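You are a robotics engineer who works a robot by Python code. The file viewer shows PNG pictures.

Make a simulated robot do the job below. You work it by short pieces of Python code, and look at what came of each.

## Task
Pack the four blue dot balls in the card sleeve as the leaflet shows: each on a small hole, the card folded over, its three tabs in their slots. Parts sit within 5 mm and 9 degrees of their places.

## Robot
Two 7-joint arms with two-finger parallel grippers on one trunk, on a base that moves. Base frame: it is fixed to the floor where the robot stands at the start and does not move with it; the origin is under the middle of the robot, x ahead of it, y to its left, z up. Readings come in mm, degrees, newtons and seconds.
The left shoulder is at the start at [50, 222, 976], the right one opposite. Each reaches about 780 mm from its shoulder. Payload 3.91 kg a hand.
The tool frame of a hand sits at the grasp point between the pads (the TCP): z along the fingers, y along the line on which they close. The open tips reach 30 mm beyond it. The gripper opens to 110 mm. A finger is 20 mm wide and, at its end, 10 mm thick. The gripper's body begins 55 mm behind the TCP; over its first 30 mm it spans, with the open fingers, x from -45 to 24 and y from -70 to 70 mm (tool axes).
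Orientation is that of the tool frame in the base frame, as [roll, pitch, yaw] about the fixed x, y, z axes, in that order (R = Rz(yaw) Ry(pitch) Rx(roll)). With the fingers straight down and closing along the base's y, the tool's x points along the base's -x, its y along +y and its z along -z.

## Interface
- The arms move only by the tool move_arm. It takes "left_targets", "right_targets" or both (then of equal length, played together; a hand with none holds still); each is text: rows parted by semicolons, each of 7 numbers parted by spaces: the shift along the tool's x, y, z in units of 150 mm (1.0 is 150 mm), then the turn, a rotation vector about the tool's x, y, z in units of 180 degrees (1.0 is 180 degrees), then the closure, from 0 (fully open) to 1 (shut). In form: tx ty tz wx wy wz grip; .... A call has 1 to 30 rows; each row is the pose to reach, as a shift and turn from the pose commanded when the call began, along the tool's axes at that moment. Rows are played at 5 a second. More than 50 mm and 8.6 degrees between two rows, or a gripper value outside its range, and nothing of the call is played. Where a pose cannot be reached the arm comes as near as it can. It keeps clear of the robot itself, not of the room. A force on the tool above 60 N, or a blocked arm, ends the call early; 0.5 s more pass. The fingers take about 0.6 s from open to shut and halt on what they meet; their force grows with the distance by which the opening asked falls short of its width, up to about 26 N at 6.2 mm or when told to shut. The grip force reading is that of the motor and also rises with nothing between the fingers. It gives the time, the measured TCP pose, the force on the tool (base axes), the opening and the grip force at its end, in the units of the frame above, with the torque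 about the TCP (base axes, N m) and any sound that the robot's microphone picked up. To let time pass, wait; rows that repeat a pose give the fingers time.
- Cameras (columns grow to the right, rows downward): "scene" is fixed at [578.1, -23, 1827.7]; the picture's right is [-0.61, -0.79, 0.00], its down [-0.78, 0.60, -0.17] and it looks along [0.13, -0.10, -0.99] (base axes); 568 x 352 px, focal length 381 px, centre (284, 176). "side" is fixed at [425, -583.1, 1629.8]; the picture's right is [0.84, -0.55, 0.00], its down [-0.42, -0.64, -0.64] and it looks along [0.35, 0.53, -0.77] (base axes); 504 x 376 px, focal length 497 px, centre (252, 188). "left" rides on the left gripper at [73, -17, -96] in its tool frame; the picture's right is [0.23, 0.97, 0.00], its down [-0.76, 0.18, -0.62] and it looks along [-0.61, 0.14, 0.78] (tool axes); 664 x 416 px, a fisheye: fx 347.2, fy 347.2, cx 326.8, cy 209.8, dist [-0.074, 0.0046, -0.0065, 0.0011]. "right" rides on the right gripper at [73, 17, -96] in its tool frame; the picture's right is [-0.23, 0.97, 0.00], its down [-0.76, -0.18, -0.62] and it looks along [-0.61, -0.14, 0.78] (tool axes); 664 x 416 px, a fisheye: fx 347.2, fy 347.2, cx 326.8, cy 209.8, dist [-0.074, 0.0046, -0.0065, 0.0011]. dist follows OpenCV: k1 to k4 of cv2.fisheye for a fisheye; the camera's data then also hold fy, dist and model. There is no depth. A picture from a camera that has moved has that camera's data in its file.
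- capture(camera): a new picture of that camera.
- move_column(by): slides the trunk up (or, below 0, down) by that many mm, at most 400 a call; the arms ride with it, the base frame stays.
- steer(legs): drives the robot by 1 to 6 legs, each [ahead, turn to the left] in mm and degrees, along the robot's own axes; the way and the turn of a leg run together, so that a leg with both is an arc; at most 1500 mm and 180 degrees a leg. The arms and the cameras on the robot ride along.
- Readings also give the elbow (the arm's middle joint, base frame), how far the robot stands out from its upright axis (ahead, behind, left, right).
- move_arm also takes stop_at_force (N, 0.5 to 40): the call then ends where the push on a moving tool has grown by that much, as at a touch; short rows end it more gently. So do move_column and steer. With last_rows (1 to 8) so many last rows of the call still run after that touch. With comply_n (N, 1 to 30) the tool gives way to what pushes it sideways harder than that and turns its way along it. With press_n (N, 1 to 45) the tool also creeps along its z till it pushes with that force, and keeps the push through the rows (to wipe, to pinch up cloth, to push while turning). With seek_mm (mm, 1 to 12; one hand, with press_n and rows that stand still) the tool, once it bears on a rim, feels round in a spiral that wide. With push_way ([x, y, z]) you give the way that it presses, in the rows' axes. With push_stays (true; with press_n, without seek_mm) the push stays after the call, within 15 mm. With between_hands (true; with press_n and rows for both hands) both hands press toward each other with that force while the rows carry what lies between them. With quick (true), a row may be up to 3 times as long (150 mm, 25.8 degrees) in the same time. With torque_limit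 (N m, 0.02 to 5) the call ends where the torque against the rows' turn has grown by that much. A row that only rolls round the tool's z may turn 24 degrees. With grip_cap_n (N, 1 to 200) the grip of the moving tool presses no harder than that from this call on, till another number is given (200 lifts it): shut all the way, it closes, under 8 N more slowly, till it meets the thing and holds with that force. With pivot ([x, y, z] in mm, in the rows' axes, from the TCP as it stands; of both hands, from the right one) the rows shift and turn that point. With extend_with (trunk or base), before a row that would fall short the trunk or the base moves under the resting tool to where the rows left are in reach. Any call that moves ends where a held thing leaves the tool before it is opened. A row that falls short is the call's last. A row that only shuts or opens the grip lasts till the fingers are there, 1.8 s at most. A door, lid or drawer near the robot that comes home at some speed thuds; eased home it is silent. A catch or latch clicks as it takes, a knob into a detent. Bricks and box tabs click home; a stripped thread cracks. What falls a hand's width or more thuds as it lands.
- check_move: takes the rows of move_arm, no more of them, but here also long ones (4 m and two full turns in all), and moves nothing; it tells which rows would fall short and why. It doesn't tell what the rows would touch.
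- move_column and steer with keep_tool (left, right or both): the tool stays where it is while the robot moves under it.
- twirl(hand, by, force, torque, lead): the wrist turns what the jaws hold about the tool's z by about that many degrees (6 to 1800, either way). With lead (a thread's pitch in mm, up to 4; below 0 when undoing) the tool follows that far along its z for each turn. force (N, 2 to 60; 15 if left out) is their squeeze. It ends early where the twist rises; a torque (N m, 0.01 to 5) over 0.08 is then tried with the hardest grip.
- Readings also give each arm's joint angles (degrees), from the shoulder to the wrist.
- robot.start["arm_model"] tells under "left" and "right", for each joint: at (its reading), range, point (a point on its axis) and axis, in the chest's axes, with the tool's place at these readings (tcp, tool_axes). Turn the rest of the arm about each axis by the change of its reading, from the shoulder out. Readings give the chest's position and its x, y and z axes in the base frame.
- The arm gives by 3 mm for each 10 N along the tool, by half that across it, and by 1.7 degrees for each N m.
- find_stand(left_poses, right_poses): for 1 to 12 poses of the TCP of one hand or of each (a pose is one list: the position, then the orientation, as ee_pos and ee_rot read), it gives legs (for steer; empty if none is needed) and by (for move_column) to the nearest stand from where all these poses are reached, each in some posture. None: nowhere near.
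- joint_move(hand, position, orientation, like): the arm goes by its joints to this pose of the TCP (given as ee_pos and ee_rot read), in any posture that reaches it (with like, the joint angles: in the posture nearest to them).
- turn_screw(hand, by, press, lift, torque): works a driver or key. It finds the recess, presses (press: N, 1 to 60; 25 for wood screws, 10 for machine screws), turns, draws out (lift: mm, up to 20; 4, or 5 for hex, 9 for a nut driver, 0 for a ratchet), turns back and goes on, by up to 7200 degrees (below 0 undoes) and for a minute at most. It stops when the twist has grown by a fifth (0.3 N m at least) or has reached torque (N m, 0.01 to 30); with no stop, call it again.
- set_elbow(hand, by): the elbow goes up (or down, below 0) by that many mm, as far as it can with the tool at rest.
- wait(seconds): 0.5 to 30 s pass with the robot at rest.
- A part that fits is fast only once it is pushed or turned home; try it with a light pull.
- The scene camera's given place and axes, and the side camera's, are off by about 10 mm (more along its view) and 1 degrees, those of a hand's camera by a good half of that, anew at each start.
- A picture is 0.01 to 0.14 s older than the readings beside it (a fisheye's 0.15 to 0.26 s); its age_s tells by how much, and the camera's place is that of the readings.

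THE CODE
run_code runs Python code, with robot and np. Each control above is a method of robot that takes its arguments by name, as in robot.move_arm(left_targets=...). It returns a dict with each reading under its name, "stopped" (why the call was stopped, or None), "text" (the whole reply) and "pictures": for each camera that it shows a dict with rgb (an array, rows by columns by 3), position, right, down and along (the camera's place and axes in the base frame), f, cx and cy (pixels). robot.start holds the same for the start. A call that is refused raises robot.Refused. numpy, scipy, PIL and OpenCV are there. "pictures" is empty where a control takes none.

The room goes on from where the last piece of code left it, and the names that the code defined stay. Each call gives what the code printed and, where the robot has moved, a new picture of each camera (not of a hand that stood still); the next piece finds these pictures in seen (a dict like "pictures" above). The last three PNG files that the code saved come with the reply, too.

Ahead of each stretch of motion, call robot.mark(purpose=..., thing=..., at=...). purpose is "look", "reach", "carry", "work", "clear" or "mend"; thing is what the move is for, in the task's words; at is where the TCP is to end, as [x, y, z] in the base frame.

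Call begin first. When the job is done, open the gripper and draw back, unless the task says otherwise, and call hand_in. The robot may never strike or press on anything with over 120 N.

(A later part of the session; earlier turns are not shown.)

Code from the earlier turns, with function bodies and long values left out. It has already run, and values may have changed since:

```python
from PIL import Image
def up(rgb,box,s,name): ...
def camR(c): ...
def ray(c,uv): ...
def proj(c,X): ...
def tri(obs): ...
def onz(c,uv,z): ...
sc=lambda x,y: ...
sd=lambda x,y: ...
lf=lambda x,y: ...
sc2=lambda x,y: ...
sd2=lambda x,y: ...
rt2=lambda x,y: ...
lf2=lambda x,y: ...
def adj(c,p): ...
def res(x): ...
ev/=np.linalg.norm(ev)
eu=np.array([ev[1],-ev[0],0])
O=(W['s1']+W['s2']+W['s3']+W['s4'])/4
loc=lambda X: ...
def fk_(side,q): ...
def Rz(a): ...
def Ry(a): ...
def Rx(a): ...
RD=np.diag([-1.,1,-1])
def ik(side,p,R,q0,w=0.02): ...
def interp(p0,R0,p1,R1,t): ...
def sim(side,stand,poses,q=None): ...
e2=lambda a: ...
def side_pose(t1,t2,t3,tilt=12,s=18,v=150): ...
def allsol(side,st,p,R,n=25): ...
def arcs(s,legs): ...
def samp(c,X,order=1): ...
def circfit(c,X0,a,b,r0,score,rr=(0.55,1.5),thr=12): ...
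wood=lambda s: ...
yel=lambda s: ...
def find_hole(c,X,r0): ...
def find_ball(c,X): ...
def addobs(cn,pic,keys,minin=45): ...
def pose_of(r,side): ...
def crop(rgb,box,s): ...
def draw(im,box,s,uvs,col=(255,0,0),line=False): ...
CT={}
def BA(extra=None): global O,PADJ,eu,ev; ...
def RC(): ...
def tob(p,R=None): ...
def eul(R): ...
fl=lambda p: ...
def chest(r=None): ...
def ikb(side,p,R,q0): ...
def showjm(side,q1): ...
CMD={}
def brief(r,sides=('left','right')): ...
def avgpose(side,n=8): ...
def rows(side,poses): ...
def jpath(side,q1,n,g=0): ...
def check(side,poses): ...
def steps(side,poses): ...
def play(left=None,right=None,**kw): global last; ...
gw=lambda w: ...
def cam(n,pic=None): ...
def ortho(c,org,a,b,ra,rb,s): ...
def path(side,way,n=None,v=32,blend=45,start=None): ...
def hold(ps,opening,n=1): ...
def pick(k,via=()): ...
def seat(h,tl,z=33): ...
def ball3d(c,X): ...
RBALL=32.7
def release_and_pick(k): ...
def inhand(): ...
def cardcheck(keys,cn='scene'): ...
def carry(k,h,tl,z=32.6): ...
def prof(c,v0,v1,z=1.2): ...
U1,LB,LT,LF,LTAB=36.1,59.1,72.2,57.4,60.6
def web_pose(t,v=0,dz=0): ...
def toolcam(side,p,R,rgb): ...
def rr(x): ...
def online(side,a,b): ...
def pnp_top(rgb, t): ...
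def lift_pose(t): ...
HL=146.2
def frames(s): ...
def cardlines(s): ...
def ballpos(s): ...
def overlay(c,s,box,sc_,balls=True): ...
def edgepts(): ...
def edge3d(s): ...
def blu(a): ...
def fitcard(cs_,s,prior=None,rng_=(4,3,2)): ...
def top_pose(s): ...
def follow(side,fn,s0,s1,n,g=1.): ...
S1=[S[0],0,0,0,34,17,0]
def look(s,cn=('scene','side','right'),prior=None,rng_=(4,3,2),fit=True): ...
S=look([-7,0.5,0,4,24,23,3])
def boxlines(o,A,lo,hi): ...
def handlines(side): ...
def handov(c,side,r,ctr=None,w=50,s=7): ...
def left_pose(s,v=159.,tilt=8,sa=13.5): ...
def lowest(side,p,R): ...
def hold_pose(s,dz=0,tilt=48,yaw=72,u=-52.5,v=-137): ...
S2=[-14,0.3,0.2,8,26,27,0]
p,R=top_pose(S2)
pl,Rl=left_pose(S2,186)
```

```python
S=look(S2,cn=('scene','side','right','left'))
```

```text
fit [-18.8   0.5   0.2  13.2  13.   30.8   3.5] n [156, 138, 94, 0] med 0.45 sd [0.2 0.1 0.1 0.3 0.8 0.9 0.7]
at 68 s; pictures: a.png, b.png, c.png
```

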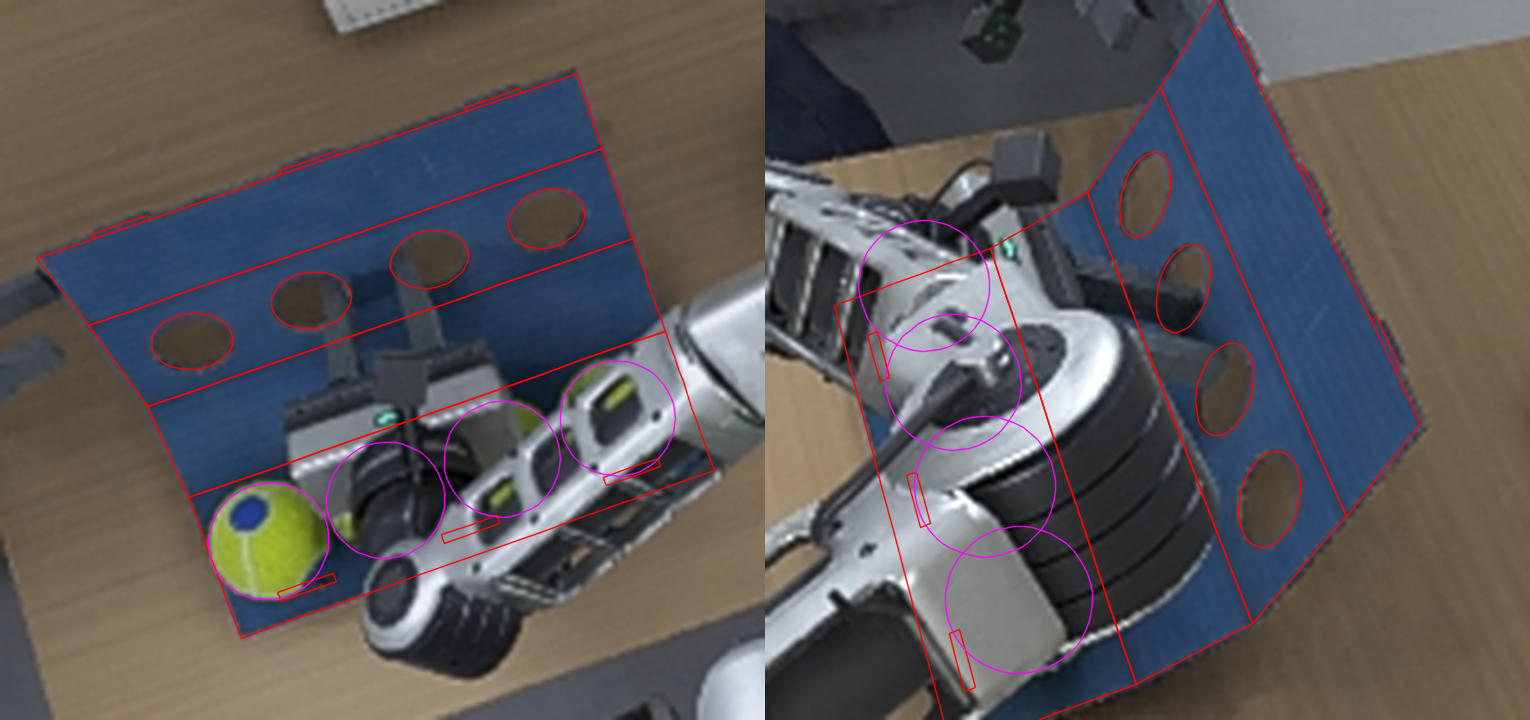

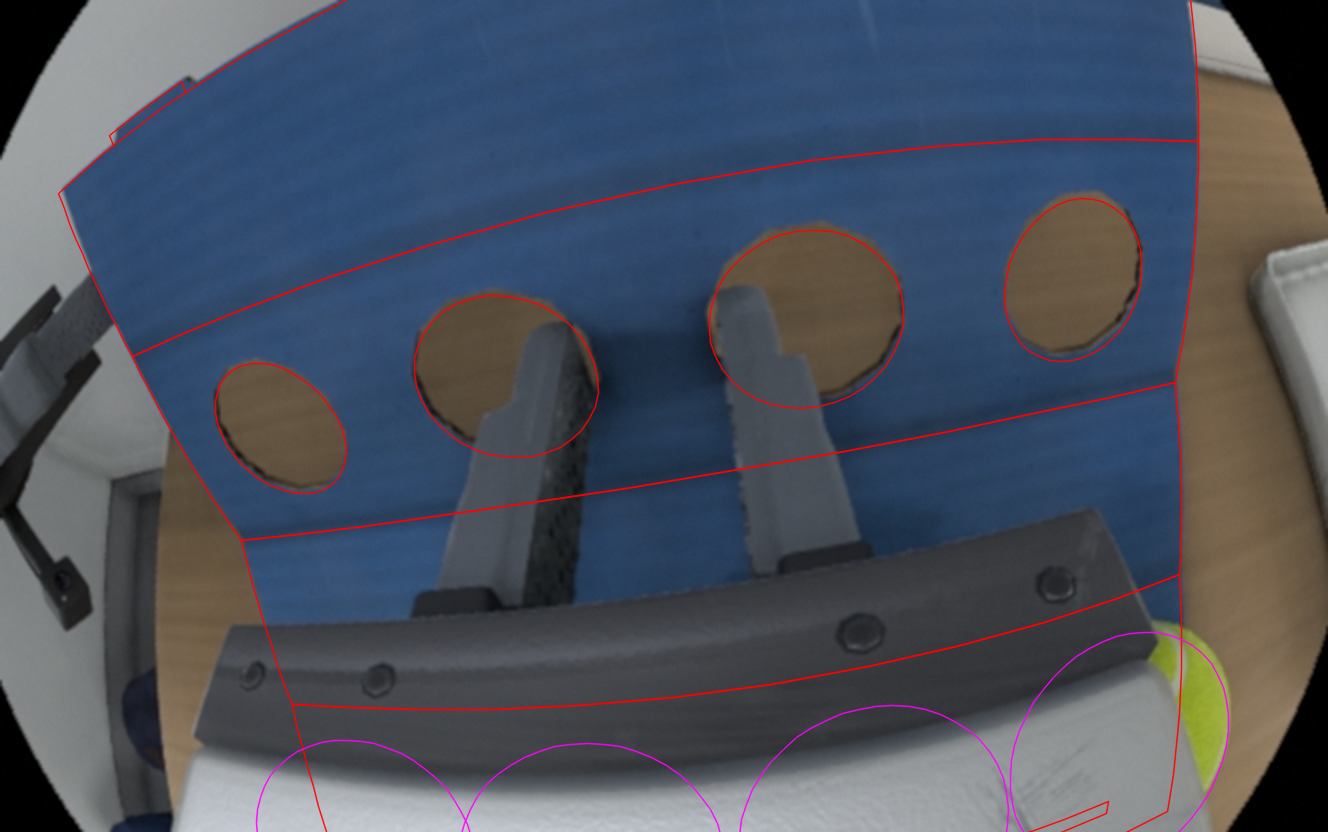

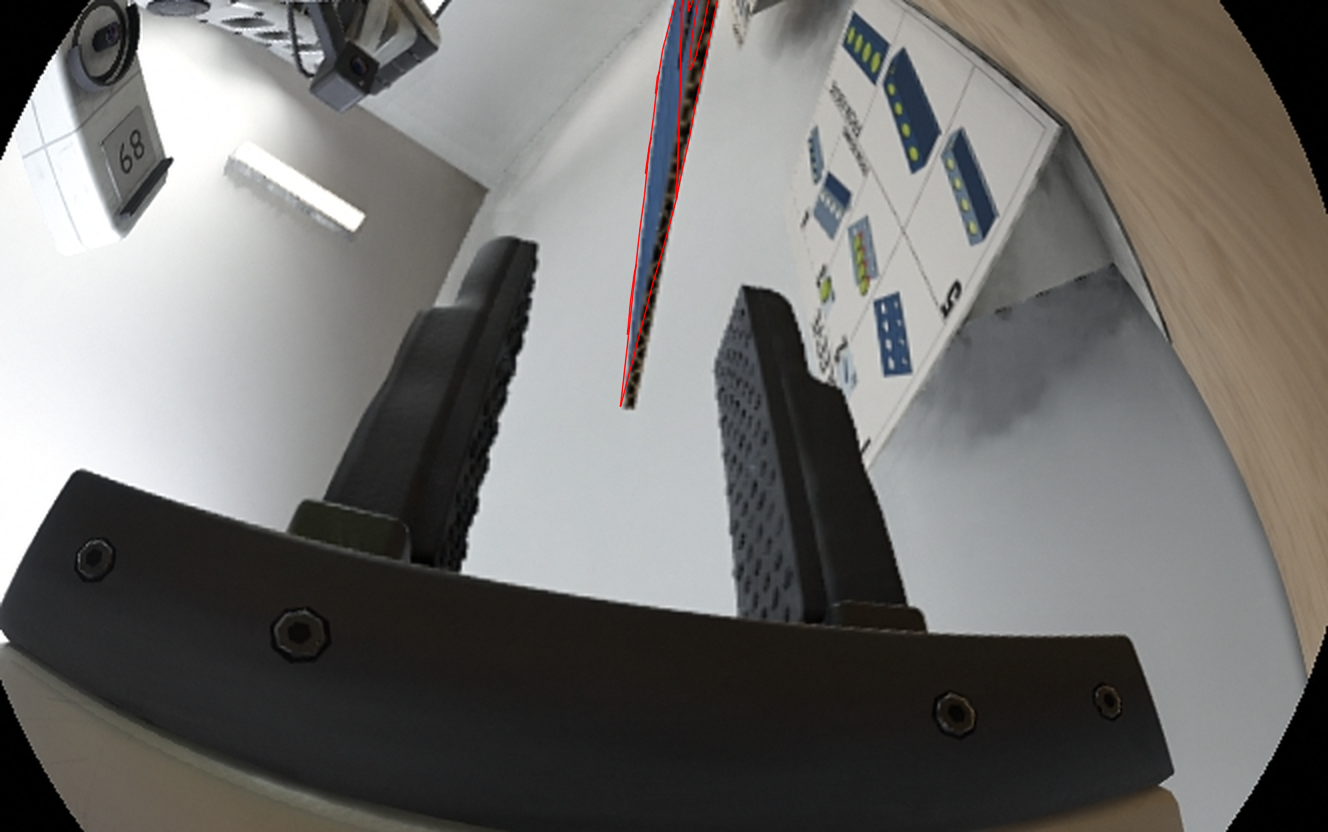

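```python
def onv(c,uv,v):
    o,d=ray(c,uv);return loc(o+d*((O+ev*v-o)@ev)/(d@ev))
PL1=seen['left']
cl=toolcam('left',*CMD['left'],PL1['rgb'])
im=ortho(cl,tob([0,146.7,0]),eu,np.array([0,0,-1.]),(60,160),(-175,-55),9)
fr=frames(S);pts=[fr[2][0],fr[3][0],fr[3][0]+fr[3][1]@[LF,0,0]]
draw(im,(60,-175),9,[(p[0],-p[2]) for p in pts],line=True)
p,R=CMD['left'];pts=[loc(p+R@[x,0,40]) for x in(-40,-10,10,30)];draw(im,(60,-175),9,[(p[0],-p[2]) for p in pts],(0,255,0))
Image.fromarray(im).save('a.png')
print(onv(cl,(314.7,204.3),146.7))
up(PL1['rgb'],(390,0,540,240),5,'b.png')
```

```text
[137.8 146.7 154.1]
at 68 s; pictures: a.png, b.png
```

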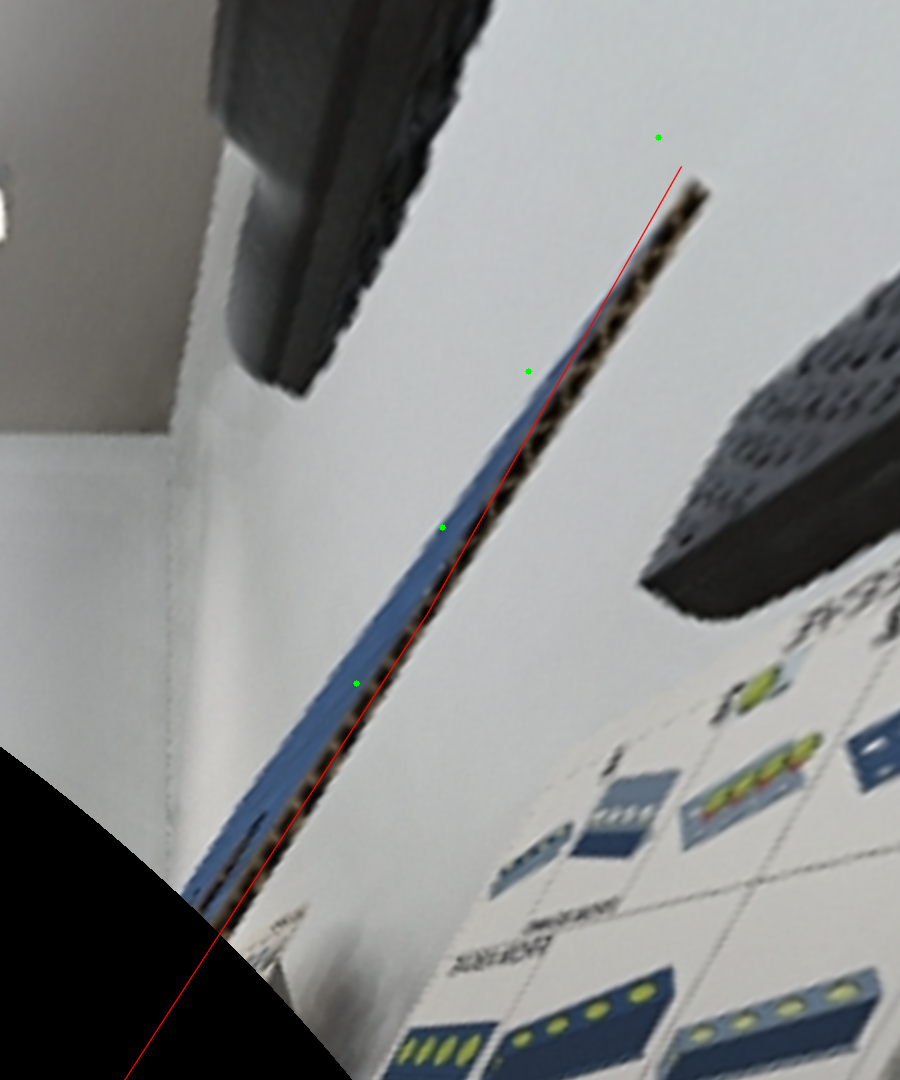

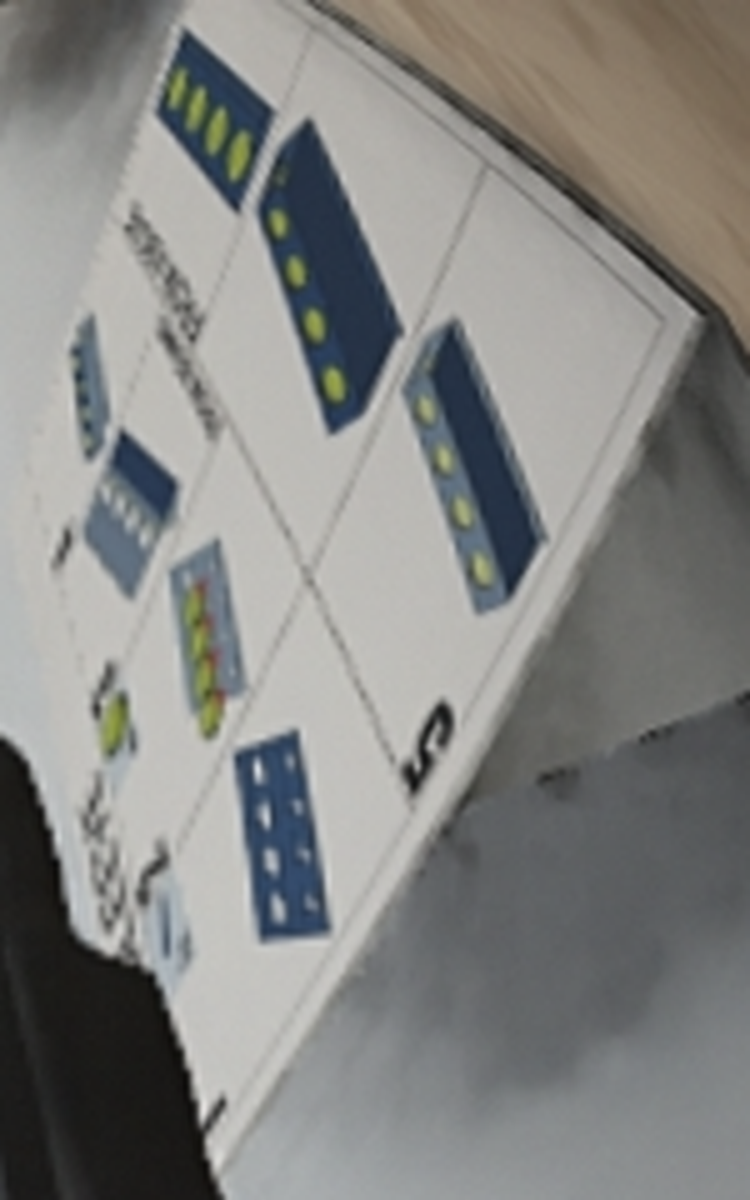

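```python
S=np.array([-18.8,0.5,0.2,13,13.3,30.4,0.]);fr=frames(S);print(fr[3][0]+fr[3][1]@[LF,146.2,0])
off=np.array([137.8,146.7,154.1])-(fr[3][0]+fr[3][1]@[LF,146.2,0]);off[1]=0
dn=np.array([0,0,-7.])
pl,Rl=left_pose(S,158.7);pl=pl+RC()@(off+dn)
pr,Rr=CMD['right']
L=path('left',[(loc(pl),RC().T@Rl,22)],n=7);Rr_=path('right',[(loc(pr)+dn,RC().T@Rr,0)],n=7)
print(lowest('left',pl,Rl))
r=check('left',L)
if 'every row' in r['text']:
    robot.mark(purpose='reach',thing='card sleeve, flap with the tabs',at=fl(pl))
    r=play(left=L,right=Rr_)
```

```text
[138.7 147.3 154.2]
[np.float64(21.6), np.float64(50.8)]
every row is in reach
t 70.1 stopped None
left [113.9 159.5 112.5]  err [ 0.2 -0.2  2.1] [ 0.1 -0.4 -0. ] F [-0.8  0.1  0.1] T [-0.03, 0.01, 0.01] open 24.3 gf 0.1 q [  85.   40. -122.   42.   28.   98.   98.] elb [-155.  281.  206.]
right [63.  -0.1 86.4]  err [ 0.7 -0.5  1.9] [0.  0.4 0.2] F [ 1.7 -0.4  0.6] T [-0.08, 0.14, -0.01] open 29.7 gf 15.6 q [ 104.  -11. -112.   95. -133.   92.  121.] elb [ -41. -254.  302.]
  >> left joints allow a turn about the tool's z of: [290.0, -80.0]
  >> right joints allow a turn about the tool's z of: [70.0, -110.0]
at 70 s; pictures: scene, right, left, side
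```

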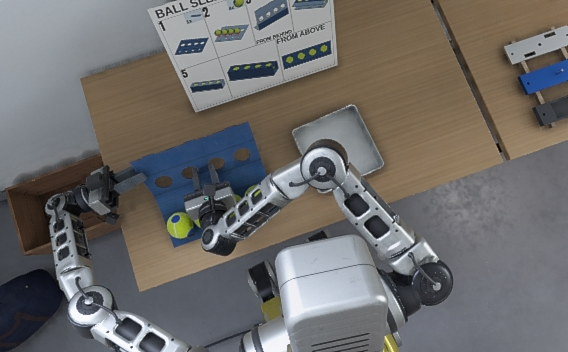

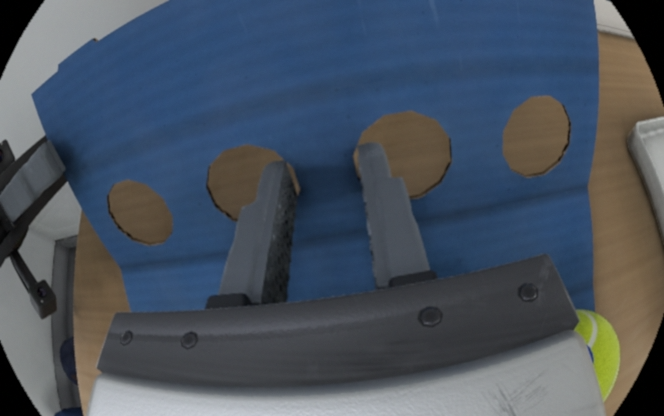

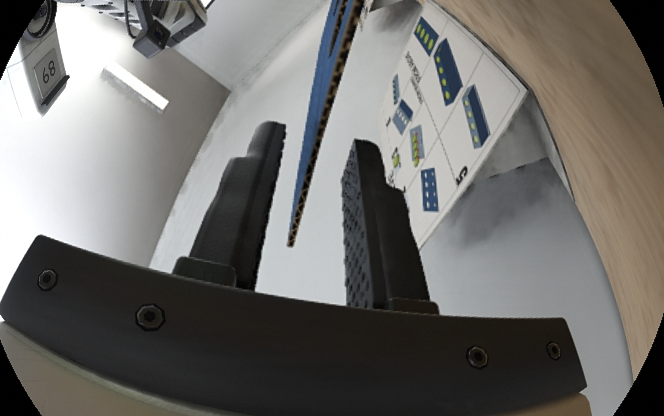

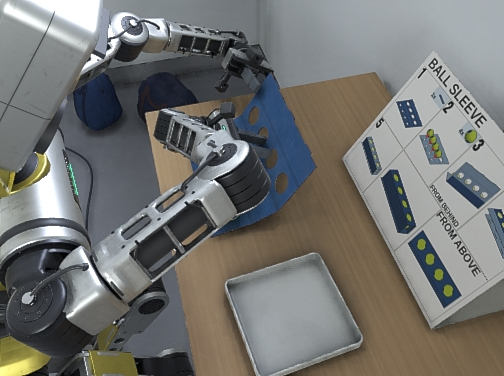

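```python
PL2=seen['left']
cl=toolcam('left',*CMD['left'],PL2['rgb']);p,R=CMD['left']
for uv in [(290.7,246.3),(316,155),(342,60)]:
    X=tob(onv(cl,uv,146.9));print(loc(X),R.T@(X-p))
S=look([-21,0.5,0.2,11.3,13,32.4,0],cn=('scene','side','right'),prior=lambda s:np.array([s[6]/.3]))
up(PL2['rgb'],(240,40,400,260),5,'c.png')
```

```text
[135.4 146.9 147.2] [-40.4  -2.   18.7]
[108.3 146.9 104.4] [ 9.7 -1.3 11.5]
[ 89.3 146.9  75.6] [43.9 -1.3  6.6]
fit [-22.1   0.1   0.2  10.8  12.7  33.2   3.2] n [150, 138, 102] med 0.35 sd [0.2 0.1 0.  0.3 0.8 0.8 0.6]
at 70 s; pictures: a.png, b.png, c.png
```

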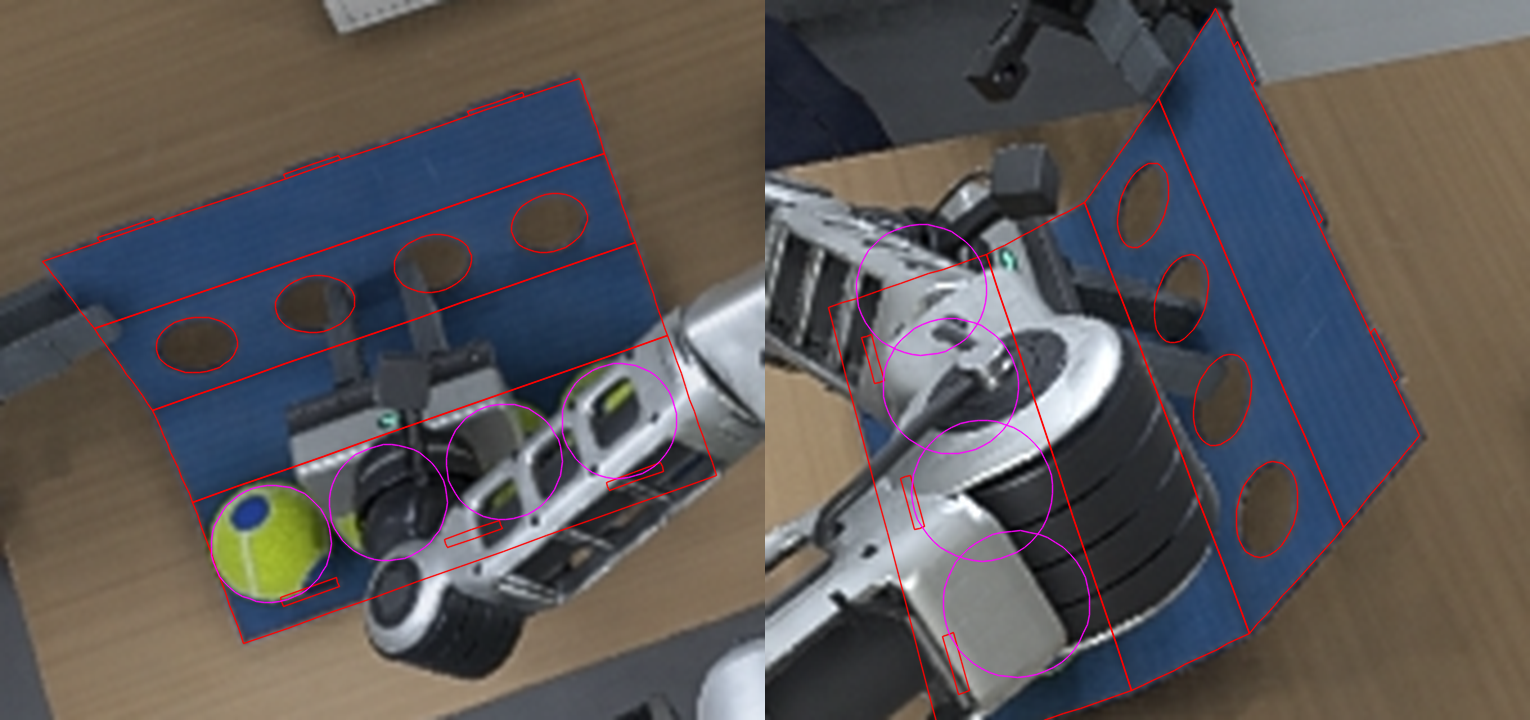

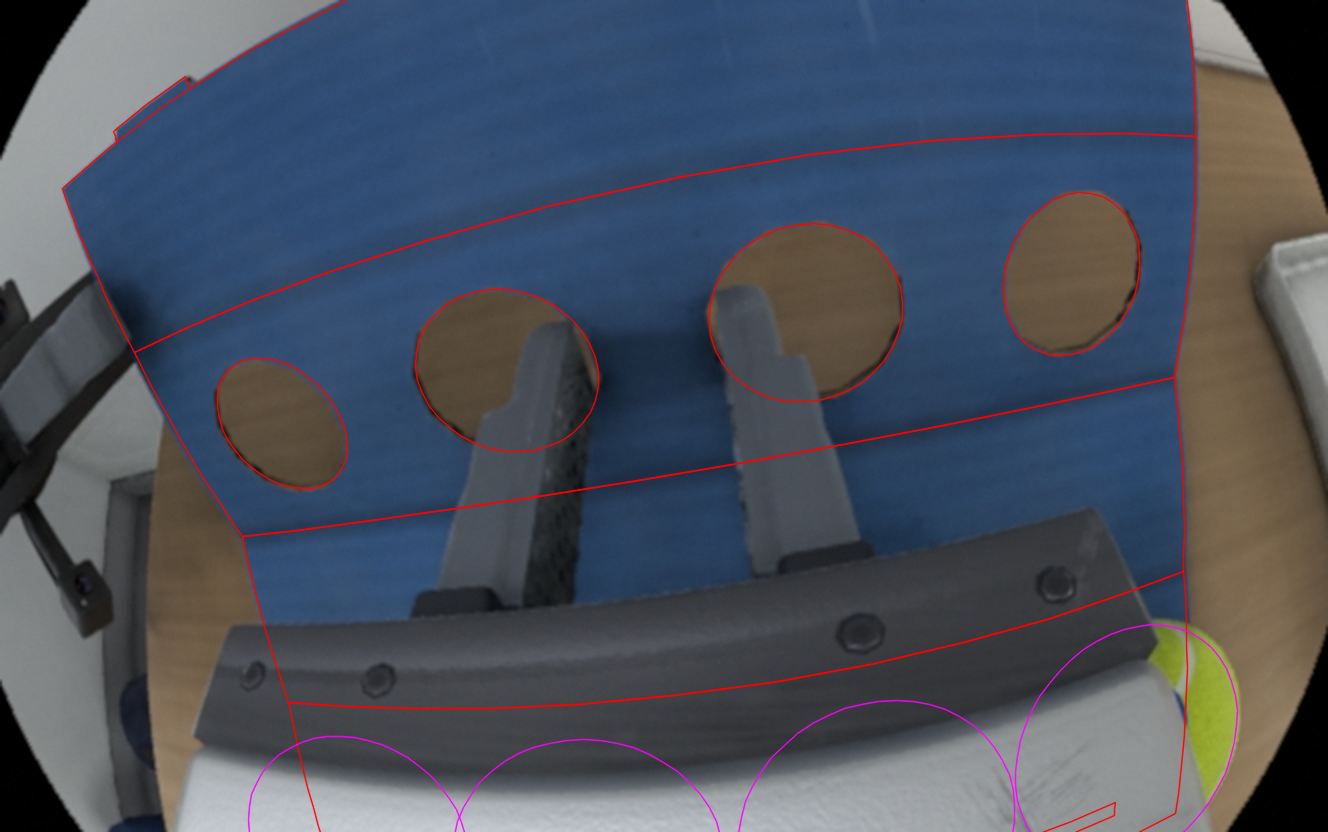

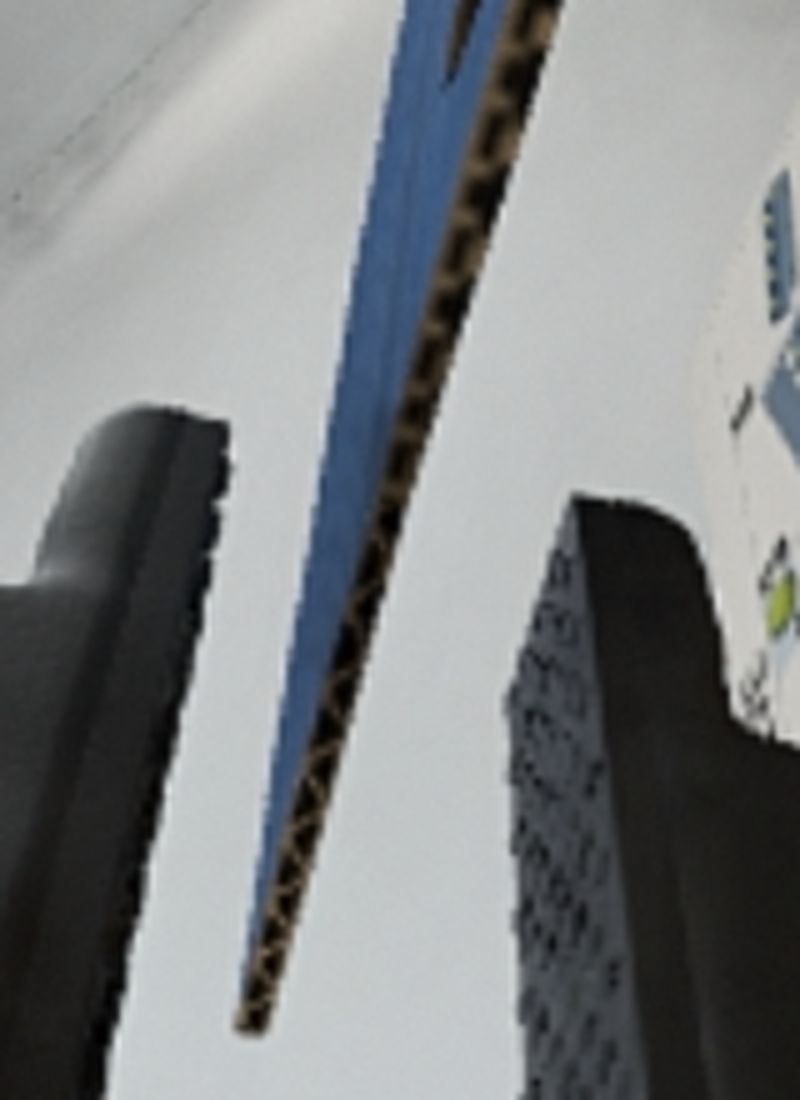

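```python
p,R=CMD['left'];p=p+R@[0,-1.3,0]
robot.mark(purpose='work',thing='card sleeve, grip the flap with the tabs',at=fl(p))
r=play(left=[(p,R,gw(14)),(p,R,gw(6)),(p,R,1.),(p,R,1.)])
if not r['stopped'] and r['left_opening']<4:
    p,R=CMD['right']
    robot.mark(purpose='clear',thing='card sleeve, strip between the large holes',at=fl(p-25*R[:,2]))
    r=play(right=[(p,R,gw(38)),(p,R,gw(42)),(p-6*R[:,2],R,gw(42)),(p-16*R[:,2],R,gw(42))])
```

```text
t 71.1 stopped None
left [112.6 159.4 113.3]  err [-0.  -0.3  2.2] [ 0.3 -0.4 -0.1] F [-0.7 -1.1 -0.3] T [0.07, -0.01, -0.04] open 1.8 gf 26.6 q [  85.   40. -122.   42.   28.   98.   98.] elb [-158.  280.  207.]
  >> left joints allow a turn about the tool's z of: [290.0, -80.0]
t 72.8 stopped None
right [49.1 -0.8 91.8]  err [ 0.8 -1.2 -0.5] [-0.1  0.1  0.1] F [0.8 0.2 0.1] T [-0.01, -0.01, 0.02] open 41.8 gf 0.1 q [ 106.  -12. -112.   97. -131.   94.  122.] elb [ -42. -252.  309.]
  >> right joints allow a turn about the tool's z of: [70.0, -110.0]
at 73 s; pictures: scene, right, left, side
```

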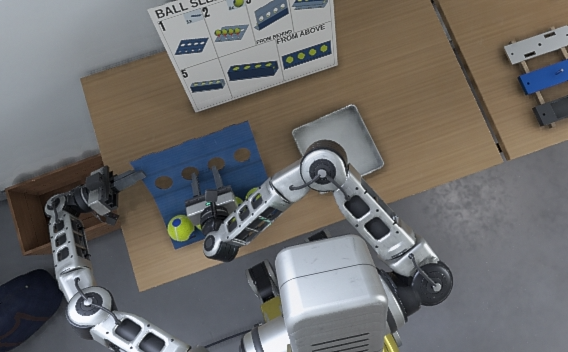

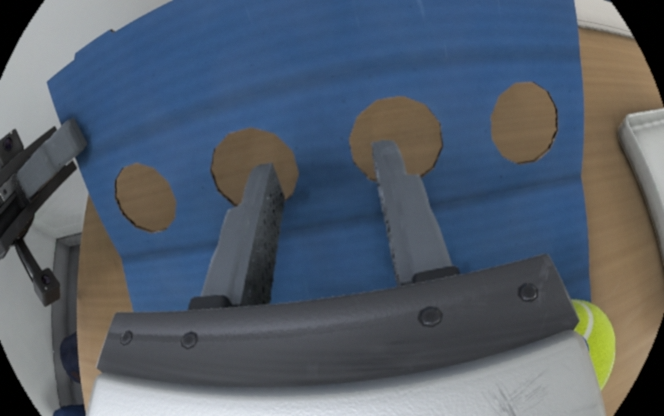

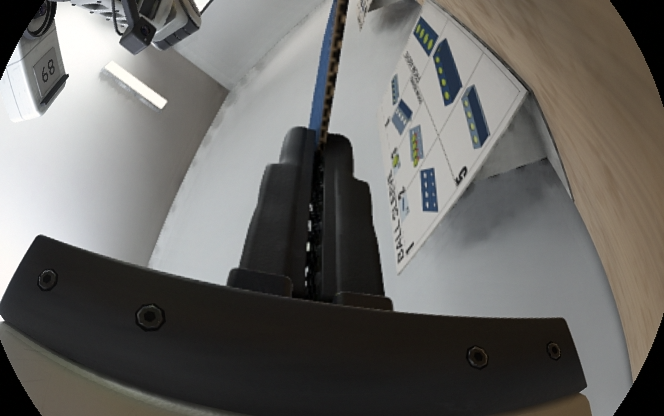

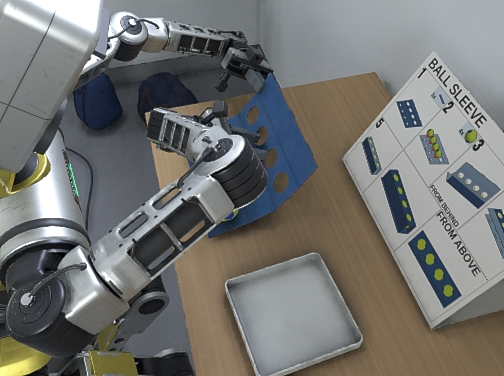

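```python
S=look([-26,0.1,0.2,12,13,28,6],cn=('scene','side','right'))
def handpts(side,opening):
    c=CT[side];P_=[]
    def bx(o,A,lo,hi):
        g=np.stack(np.meshgrid(*[np.linspace(a,b,max(2,int((b-a)/4))) for a,b in zip(lo,hi)]),-1).reshape(-1,3);P_.append(o+g@A.T)
    I=np.eye(3);z=np.zeros(3)
    bx(c['position'],camR(c),[-12,-12,-24],[12,12,0]);bx(z,I,[-45,-22,-96],[-24,22,-62]);bx(z,I,[-24,-52,-96],[24,52,-53]);bx(z,I,[-33,-33,-150],[33,33,-96]);bx(z,I,[-42,-42,-230],[42,42,-150])
    h=opening/2
    for sg in(-1,1):
        bx(z,np.diag([1,sg,1.]),[-10,h,10],[10,h+10,30]);bx(z,np.diag([1,sg,1.]),[-11,h,-53],[11,h+15,10])
    return np.concatenate(P_)
def clear(side,ps,s):
    out=[]
    for p,R,g in ps:
        X=p+handpts(side,110*(1-g))@R.T;b=min(np.linalg.norm(X-B,axis=1).min() for B in ballpos(s))-RBALL
        Xl=(X-O)@RC();ds=[]
        for o,Rf,L in frames(s):
            q=(Xl-o)@Rf;d=np.maximum(np.abs(q-[L/2,0,0])-[L/2,HL,1.5],0);ds.append(np.linalg.norm(d,axis=1).min())
        out.append([b,*ds,Xl[:,2].min()+1.5])
    return np.array(out)
def hold_pose(s,dz=0,tilt=48,yaw=86,u=-52.0,v=-137):
    R=Rz(yaw)@Ry(-tilt)@Rz(180)@RD
    c=np.array([s[0],s[1],0])+Rz(s[2])@[u,v,1.5+dz]
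    return c-R@[-10,0,30],R
ph,Rh=hold_pose(S,14)
ps=path('right',[(np.array([5,-50,132]),Rz(25)@Ry(-56)@Rz(180)@RD,20),(np.array([-80,-165,128]),Rz(80)@Ry(-49)@Rz(180)@RD,0),(ph+[0,-12,35],Rh,0),(ph,Rh,0)],v=28,blend=40)
print(len(ps),steps('right',ps).max(0));print(clear('right',ps,S));check('right',ps)
```

```text
fit [-26.   -0.8   0.4  15.2   7.   28.4   8.5] n [160, 149, 106] med 0.61 sd [0.2 0.1 0.1 0.3 0.9 0.9 0.7]
17 [26.8  7.3]
[[ 10.2  69.1  25.3  10.9  31.9  73. ]
 [ 16.6  69.9  31.1  19.1  35.2  79.1]
 [ 29.8  72.1  41.9  32.8  44.1  88.9]
 [ 44.9  75.5  54.9  48.1  57.   98.9]
 [ 43.   79.2  65.2  61.4  70.4 105.1]
 [ 37.1  81.4  71.7  71.9  82.8 107.2]
 [ 34.9  80.9  75.6  80.7  95.  106.4]
 [ 32.3  81.4  79.6  90.  108.2 105.5]
 [ 26.7  83.7  83.8 100.  122.1 104.7]
 [ 27.1  86.5  88.7 111.1 136.8 103.9]
 [ 32.7  89.4  95.4 123.1 152.  103.2]
 [ 39.7  89.6 101.1 133.6 164.4  99.9]
 [ 34.2  75.   94.1 133.5 158.9  83.2]
 [ 18.2  49.   80.6 128.3 147.6  56.3]
 [  8.1  27.6  75.  117.5 141.7  34.3]
 [  6.4  15.1  71.7 110.  140.   21.3]
 [  6.9  10.9  71.  107.7 139.7  17. ]]
right hand would fall short: row 10, 11, 12, 13 (row 10: joint 4 at its end (1 is at the shoulder); short by 11.0 mm and 4.0 degrees; another posture of the arm reaches the last pose; with extend_with the robot looks for a place from which the rows are in reach)
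at 73 s; pictures: scene, side, a.png, b.png
```

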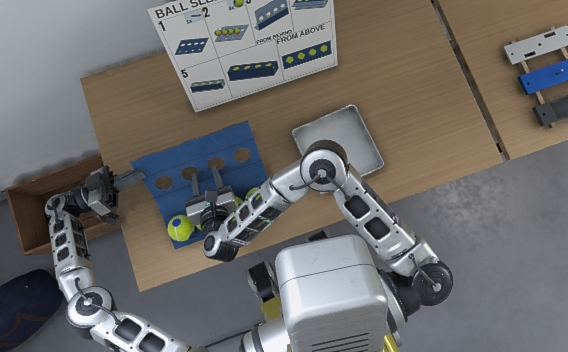

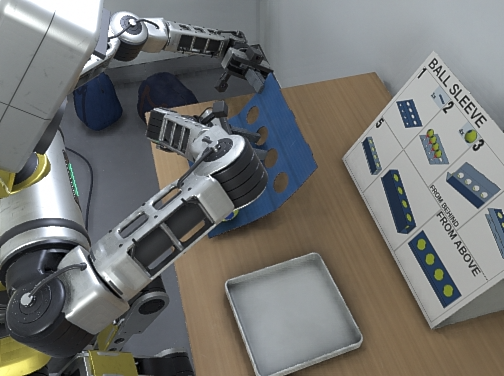

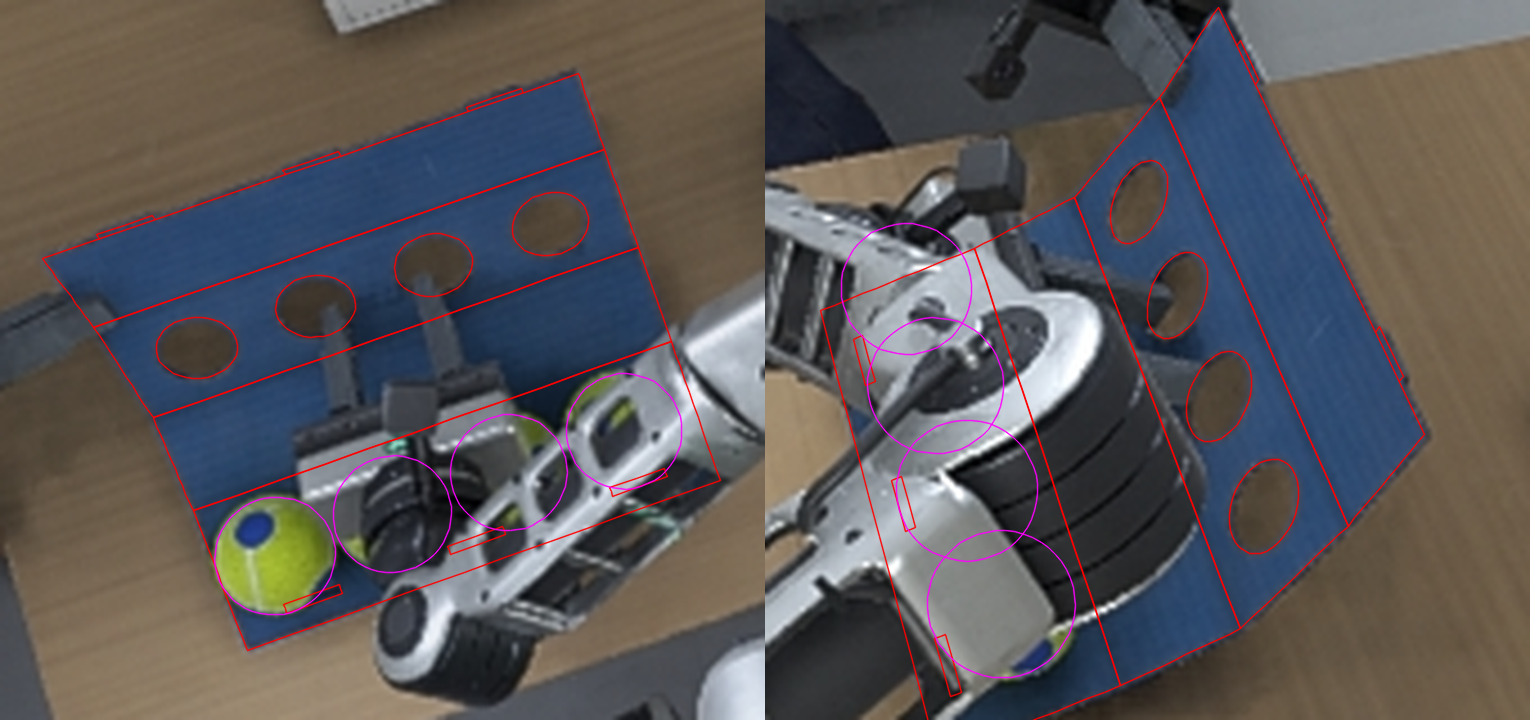

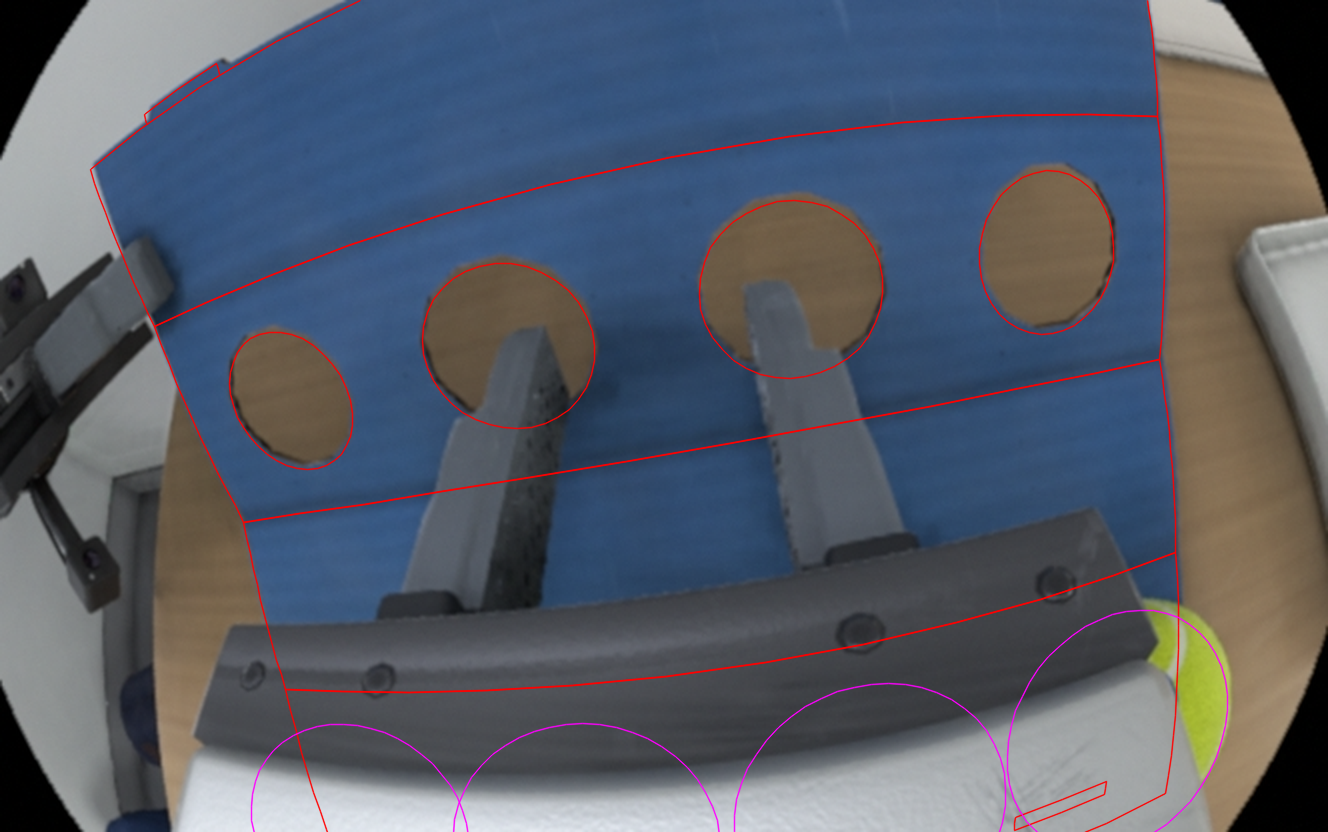

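```python
Sx=S.copy();Sx[0]-=2.5;Sx[3]-=3
ph,Rh=hold_pose(Sx,14,yaw=88,u=-50,v=-140)
ps=path('right',[(np.array([5,-45,132]),Rz(30)@Ry(-56)@Rz(180)@RD,20),(np.array([-88,-128,130]),Rz(88)@Ry(-47)@Rz(180)@RD,0),(ph+[-4,2,35],Rh,0),(ph,Rh,0)],v=28,blend=40)
print(len(ps),steps('right',ps).max(0));print(clear('right',ps,Sx).min(0),clear('right',ps,S).min(0));r=check('right',ps)
pl,Rl=CMD['left']
if 'every row' in r['text'] and clear('right',ps,Sx).min()>5:
    robot.mark(purpose='reach',thing='card sleeve, front corner of the base',at=fl(tob(ph)))
    r=play(right=ps,left=path('left',[(loc(pl)+[-1,0,-8],RC().T@Rl,0)],n=len(ps)))
```

```text
19 [26.1  7.1]
[ 7.4 11.2 32.2 16.1 31.4 17. ] [ 7.8 11.1 24.9 10.1 31.6 17. ]
every row is in reach
t 77.0 stopped None
left [113.8 160.5 104.8]  err [2.2 0.8 1.7] [ 0.2 -0.1  0.2] F [0.3 0.1 0.1] T [-0.06, 0.05, 0.09] open 1.8 gf 26.1 q [  84.   40. -121.   41.   28.   98.   98.] elb [-159.  278.  203.]
right [ -78.9 -157.6   44. ]  err [-0.9 -0.8  1. ] [-0.  -0.1  0.1] F [ 1.3 -0.  -0.4] T [-0.03, -0.02, -0.03] open 0.0 gf 0.3 q [ 120.   44. -140.  139. -132.   10.   39.] elb [ -84. -535.  335.]
  >> left joints allow a turn about the tool's z of: [290.0, -80.0]
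  >> right joints allow a turn about the tool's z of: [170.0, -240.0]
at 77 s; pictures: scene, right, left, side
```

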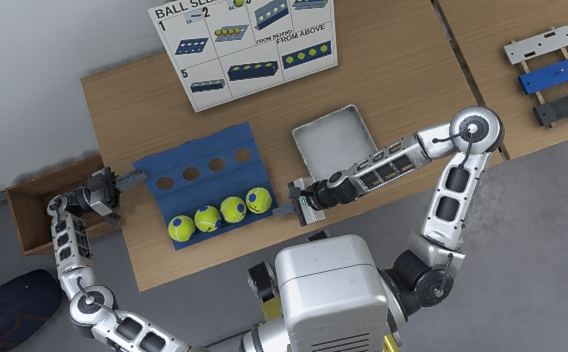

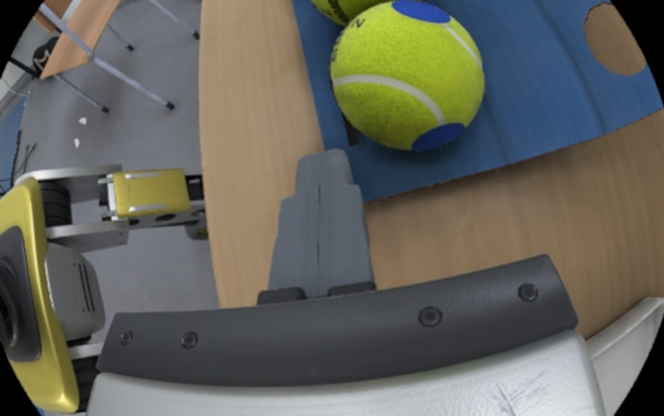

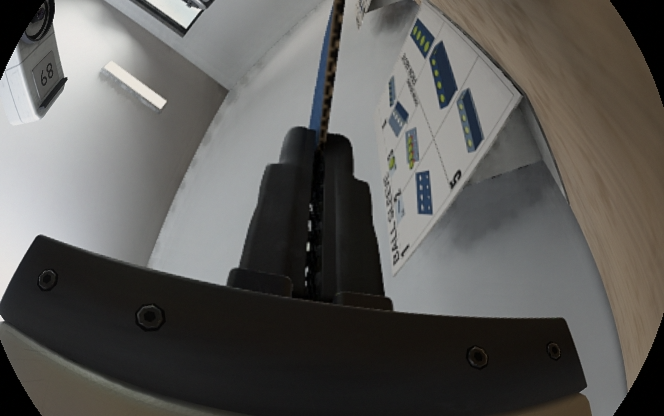

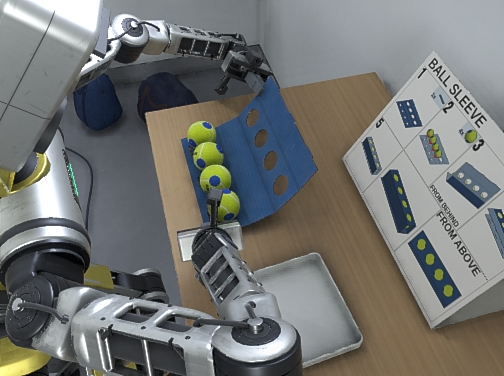

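```python
S=look([-28.5,-0.5,0.4,11,11,29,7],cn=('scene','side','right'))
cr=toolcam('right',*CMD['right'],seen['right']['rgb'])
im=ortho(cr,tob([0,0,1.5]),eu,-ev,(-120,0),(60,180),8)
p,R=CMD['right'];T=[loc(p+R@[-10,y,30]) for y in(-10,0,10)];print(T);draw(im,(-120,60),8,[(t[0],-t[1]) for t in T])
Image.fromarray(im).save('c.png')
X,n=ball3d(cr,ballpos(S)[3]);print(loc(X),n,loc(ballpos(S)[3]))
```

```text
fit [-29.   -1.1   0.7  10.   12.2  27.    9.2] n [201, 186, 58] med 0.34 sd [0.1 0.1 0.  0.3 1.  1.  0.7]
[array([ -87.5, -140.8,   15.5]), array([ -77.5, -141.2,   15.5]), array([ -67.5, -141.5,   15.5])]
[ -33.1 -104.7   39.7] 41 [ -34.1 -105.    40.5]
at 77 s; pictures: a.png, b.png, c.png
```

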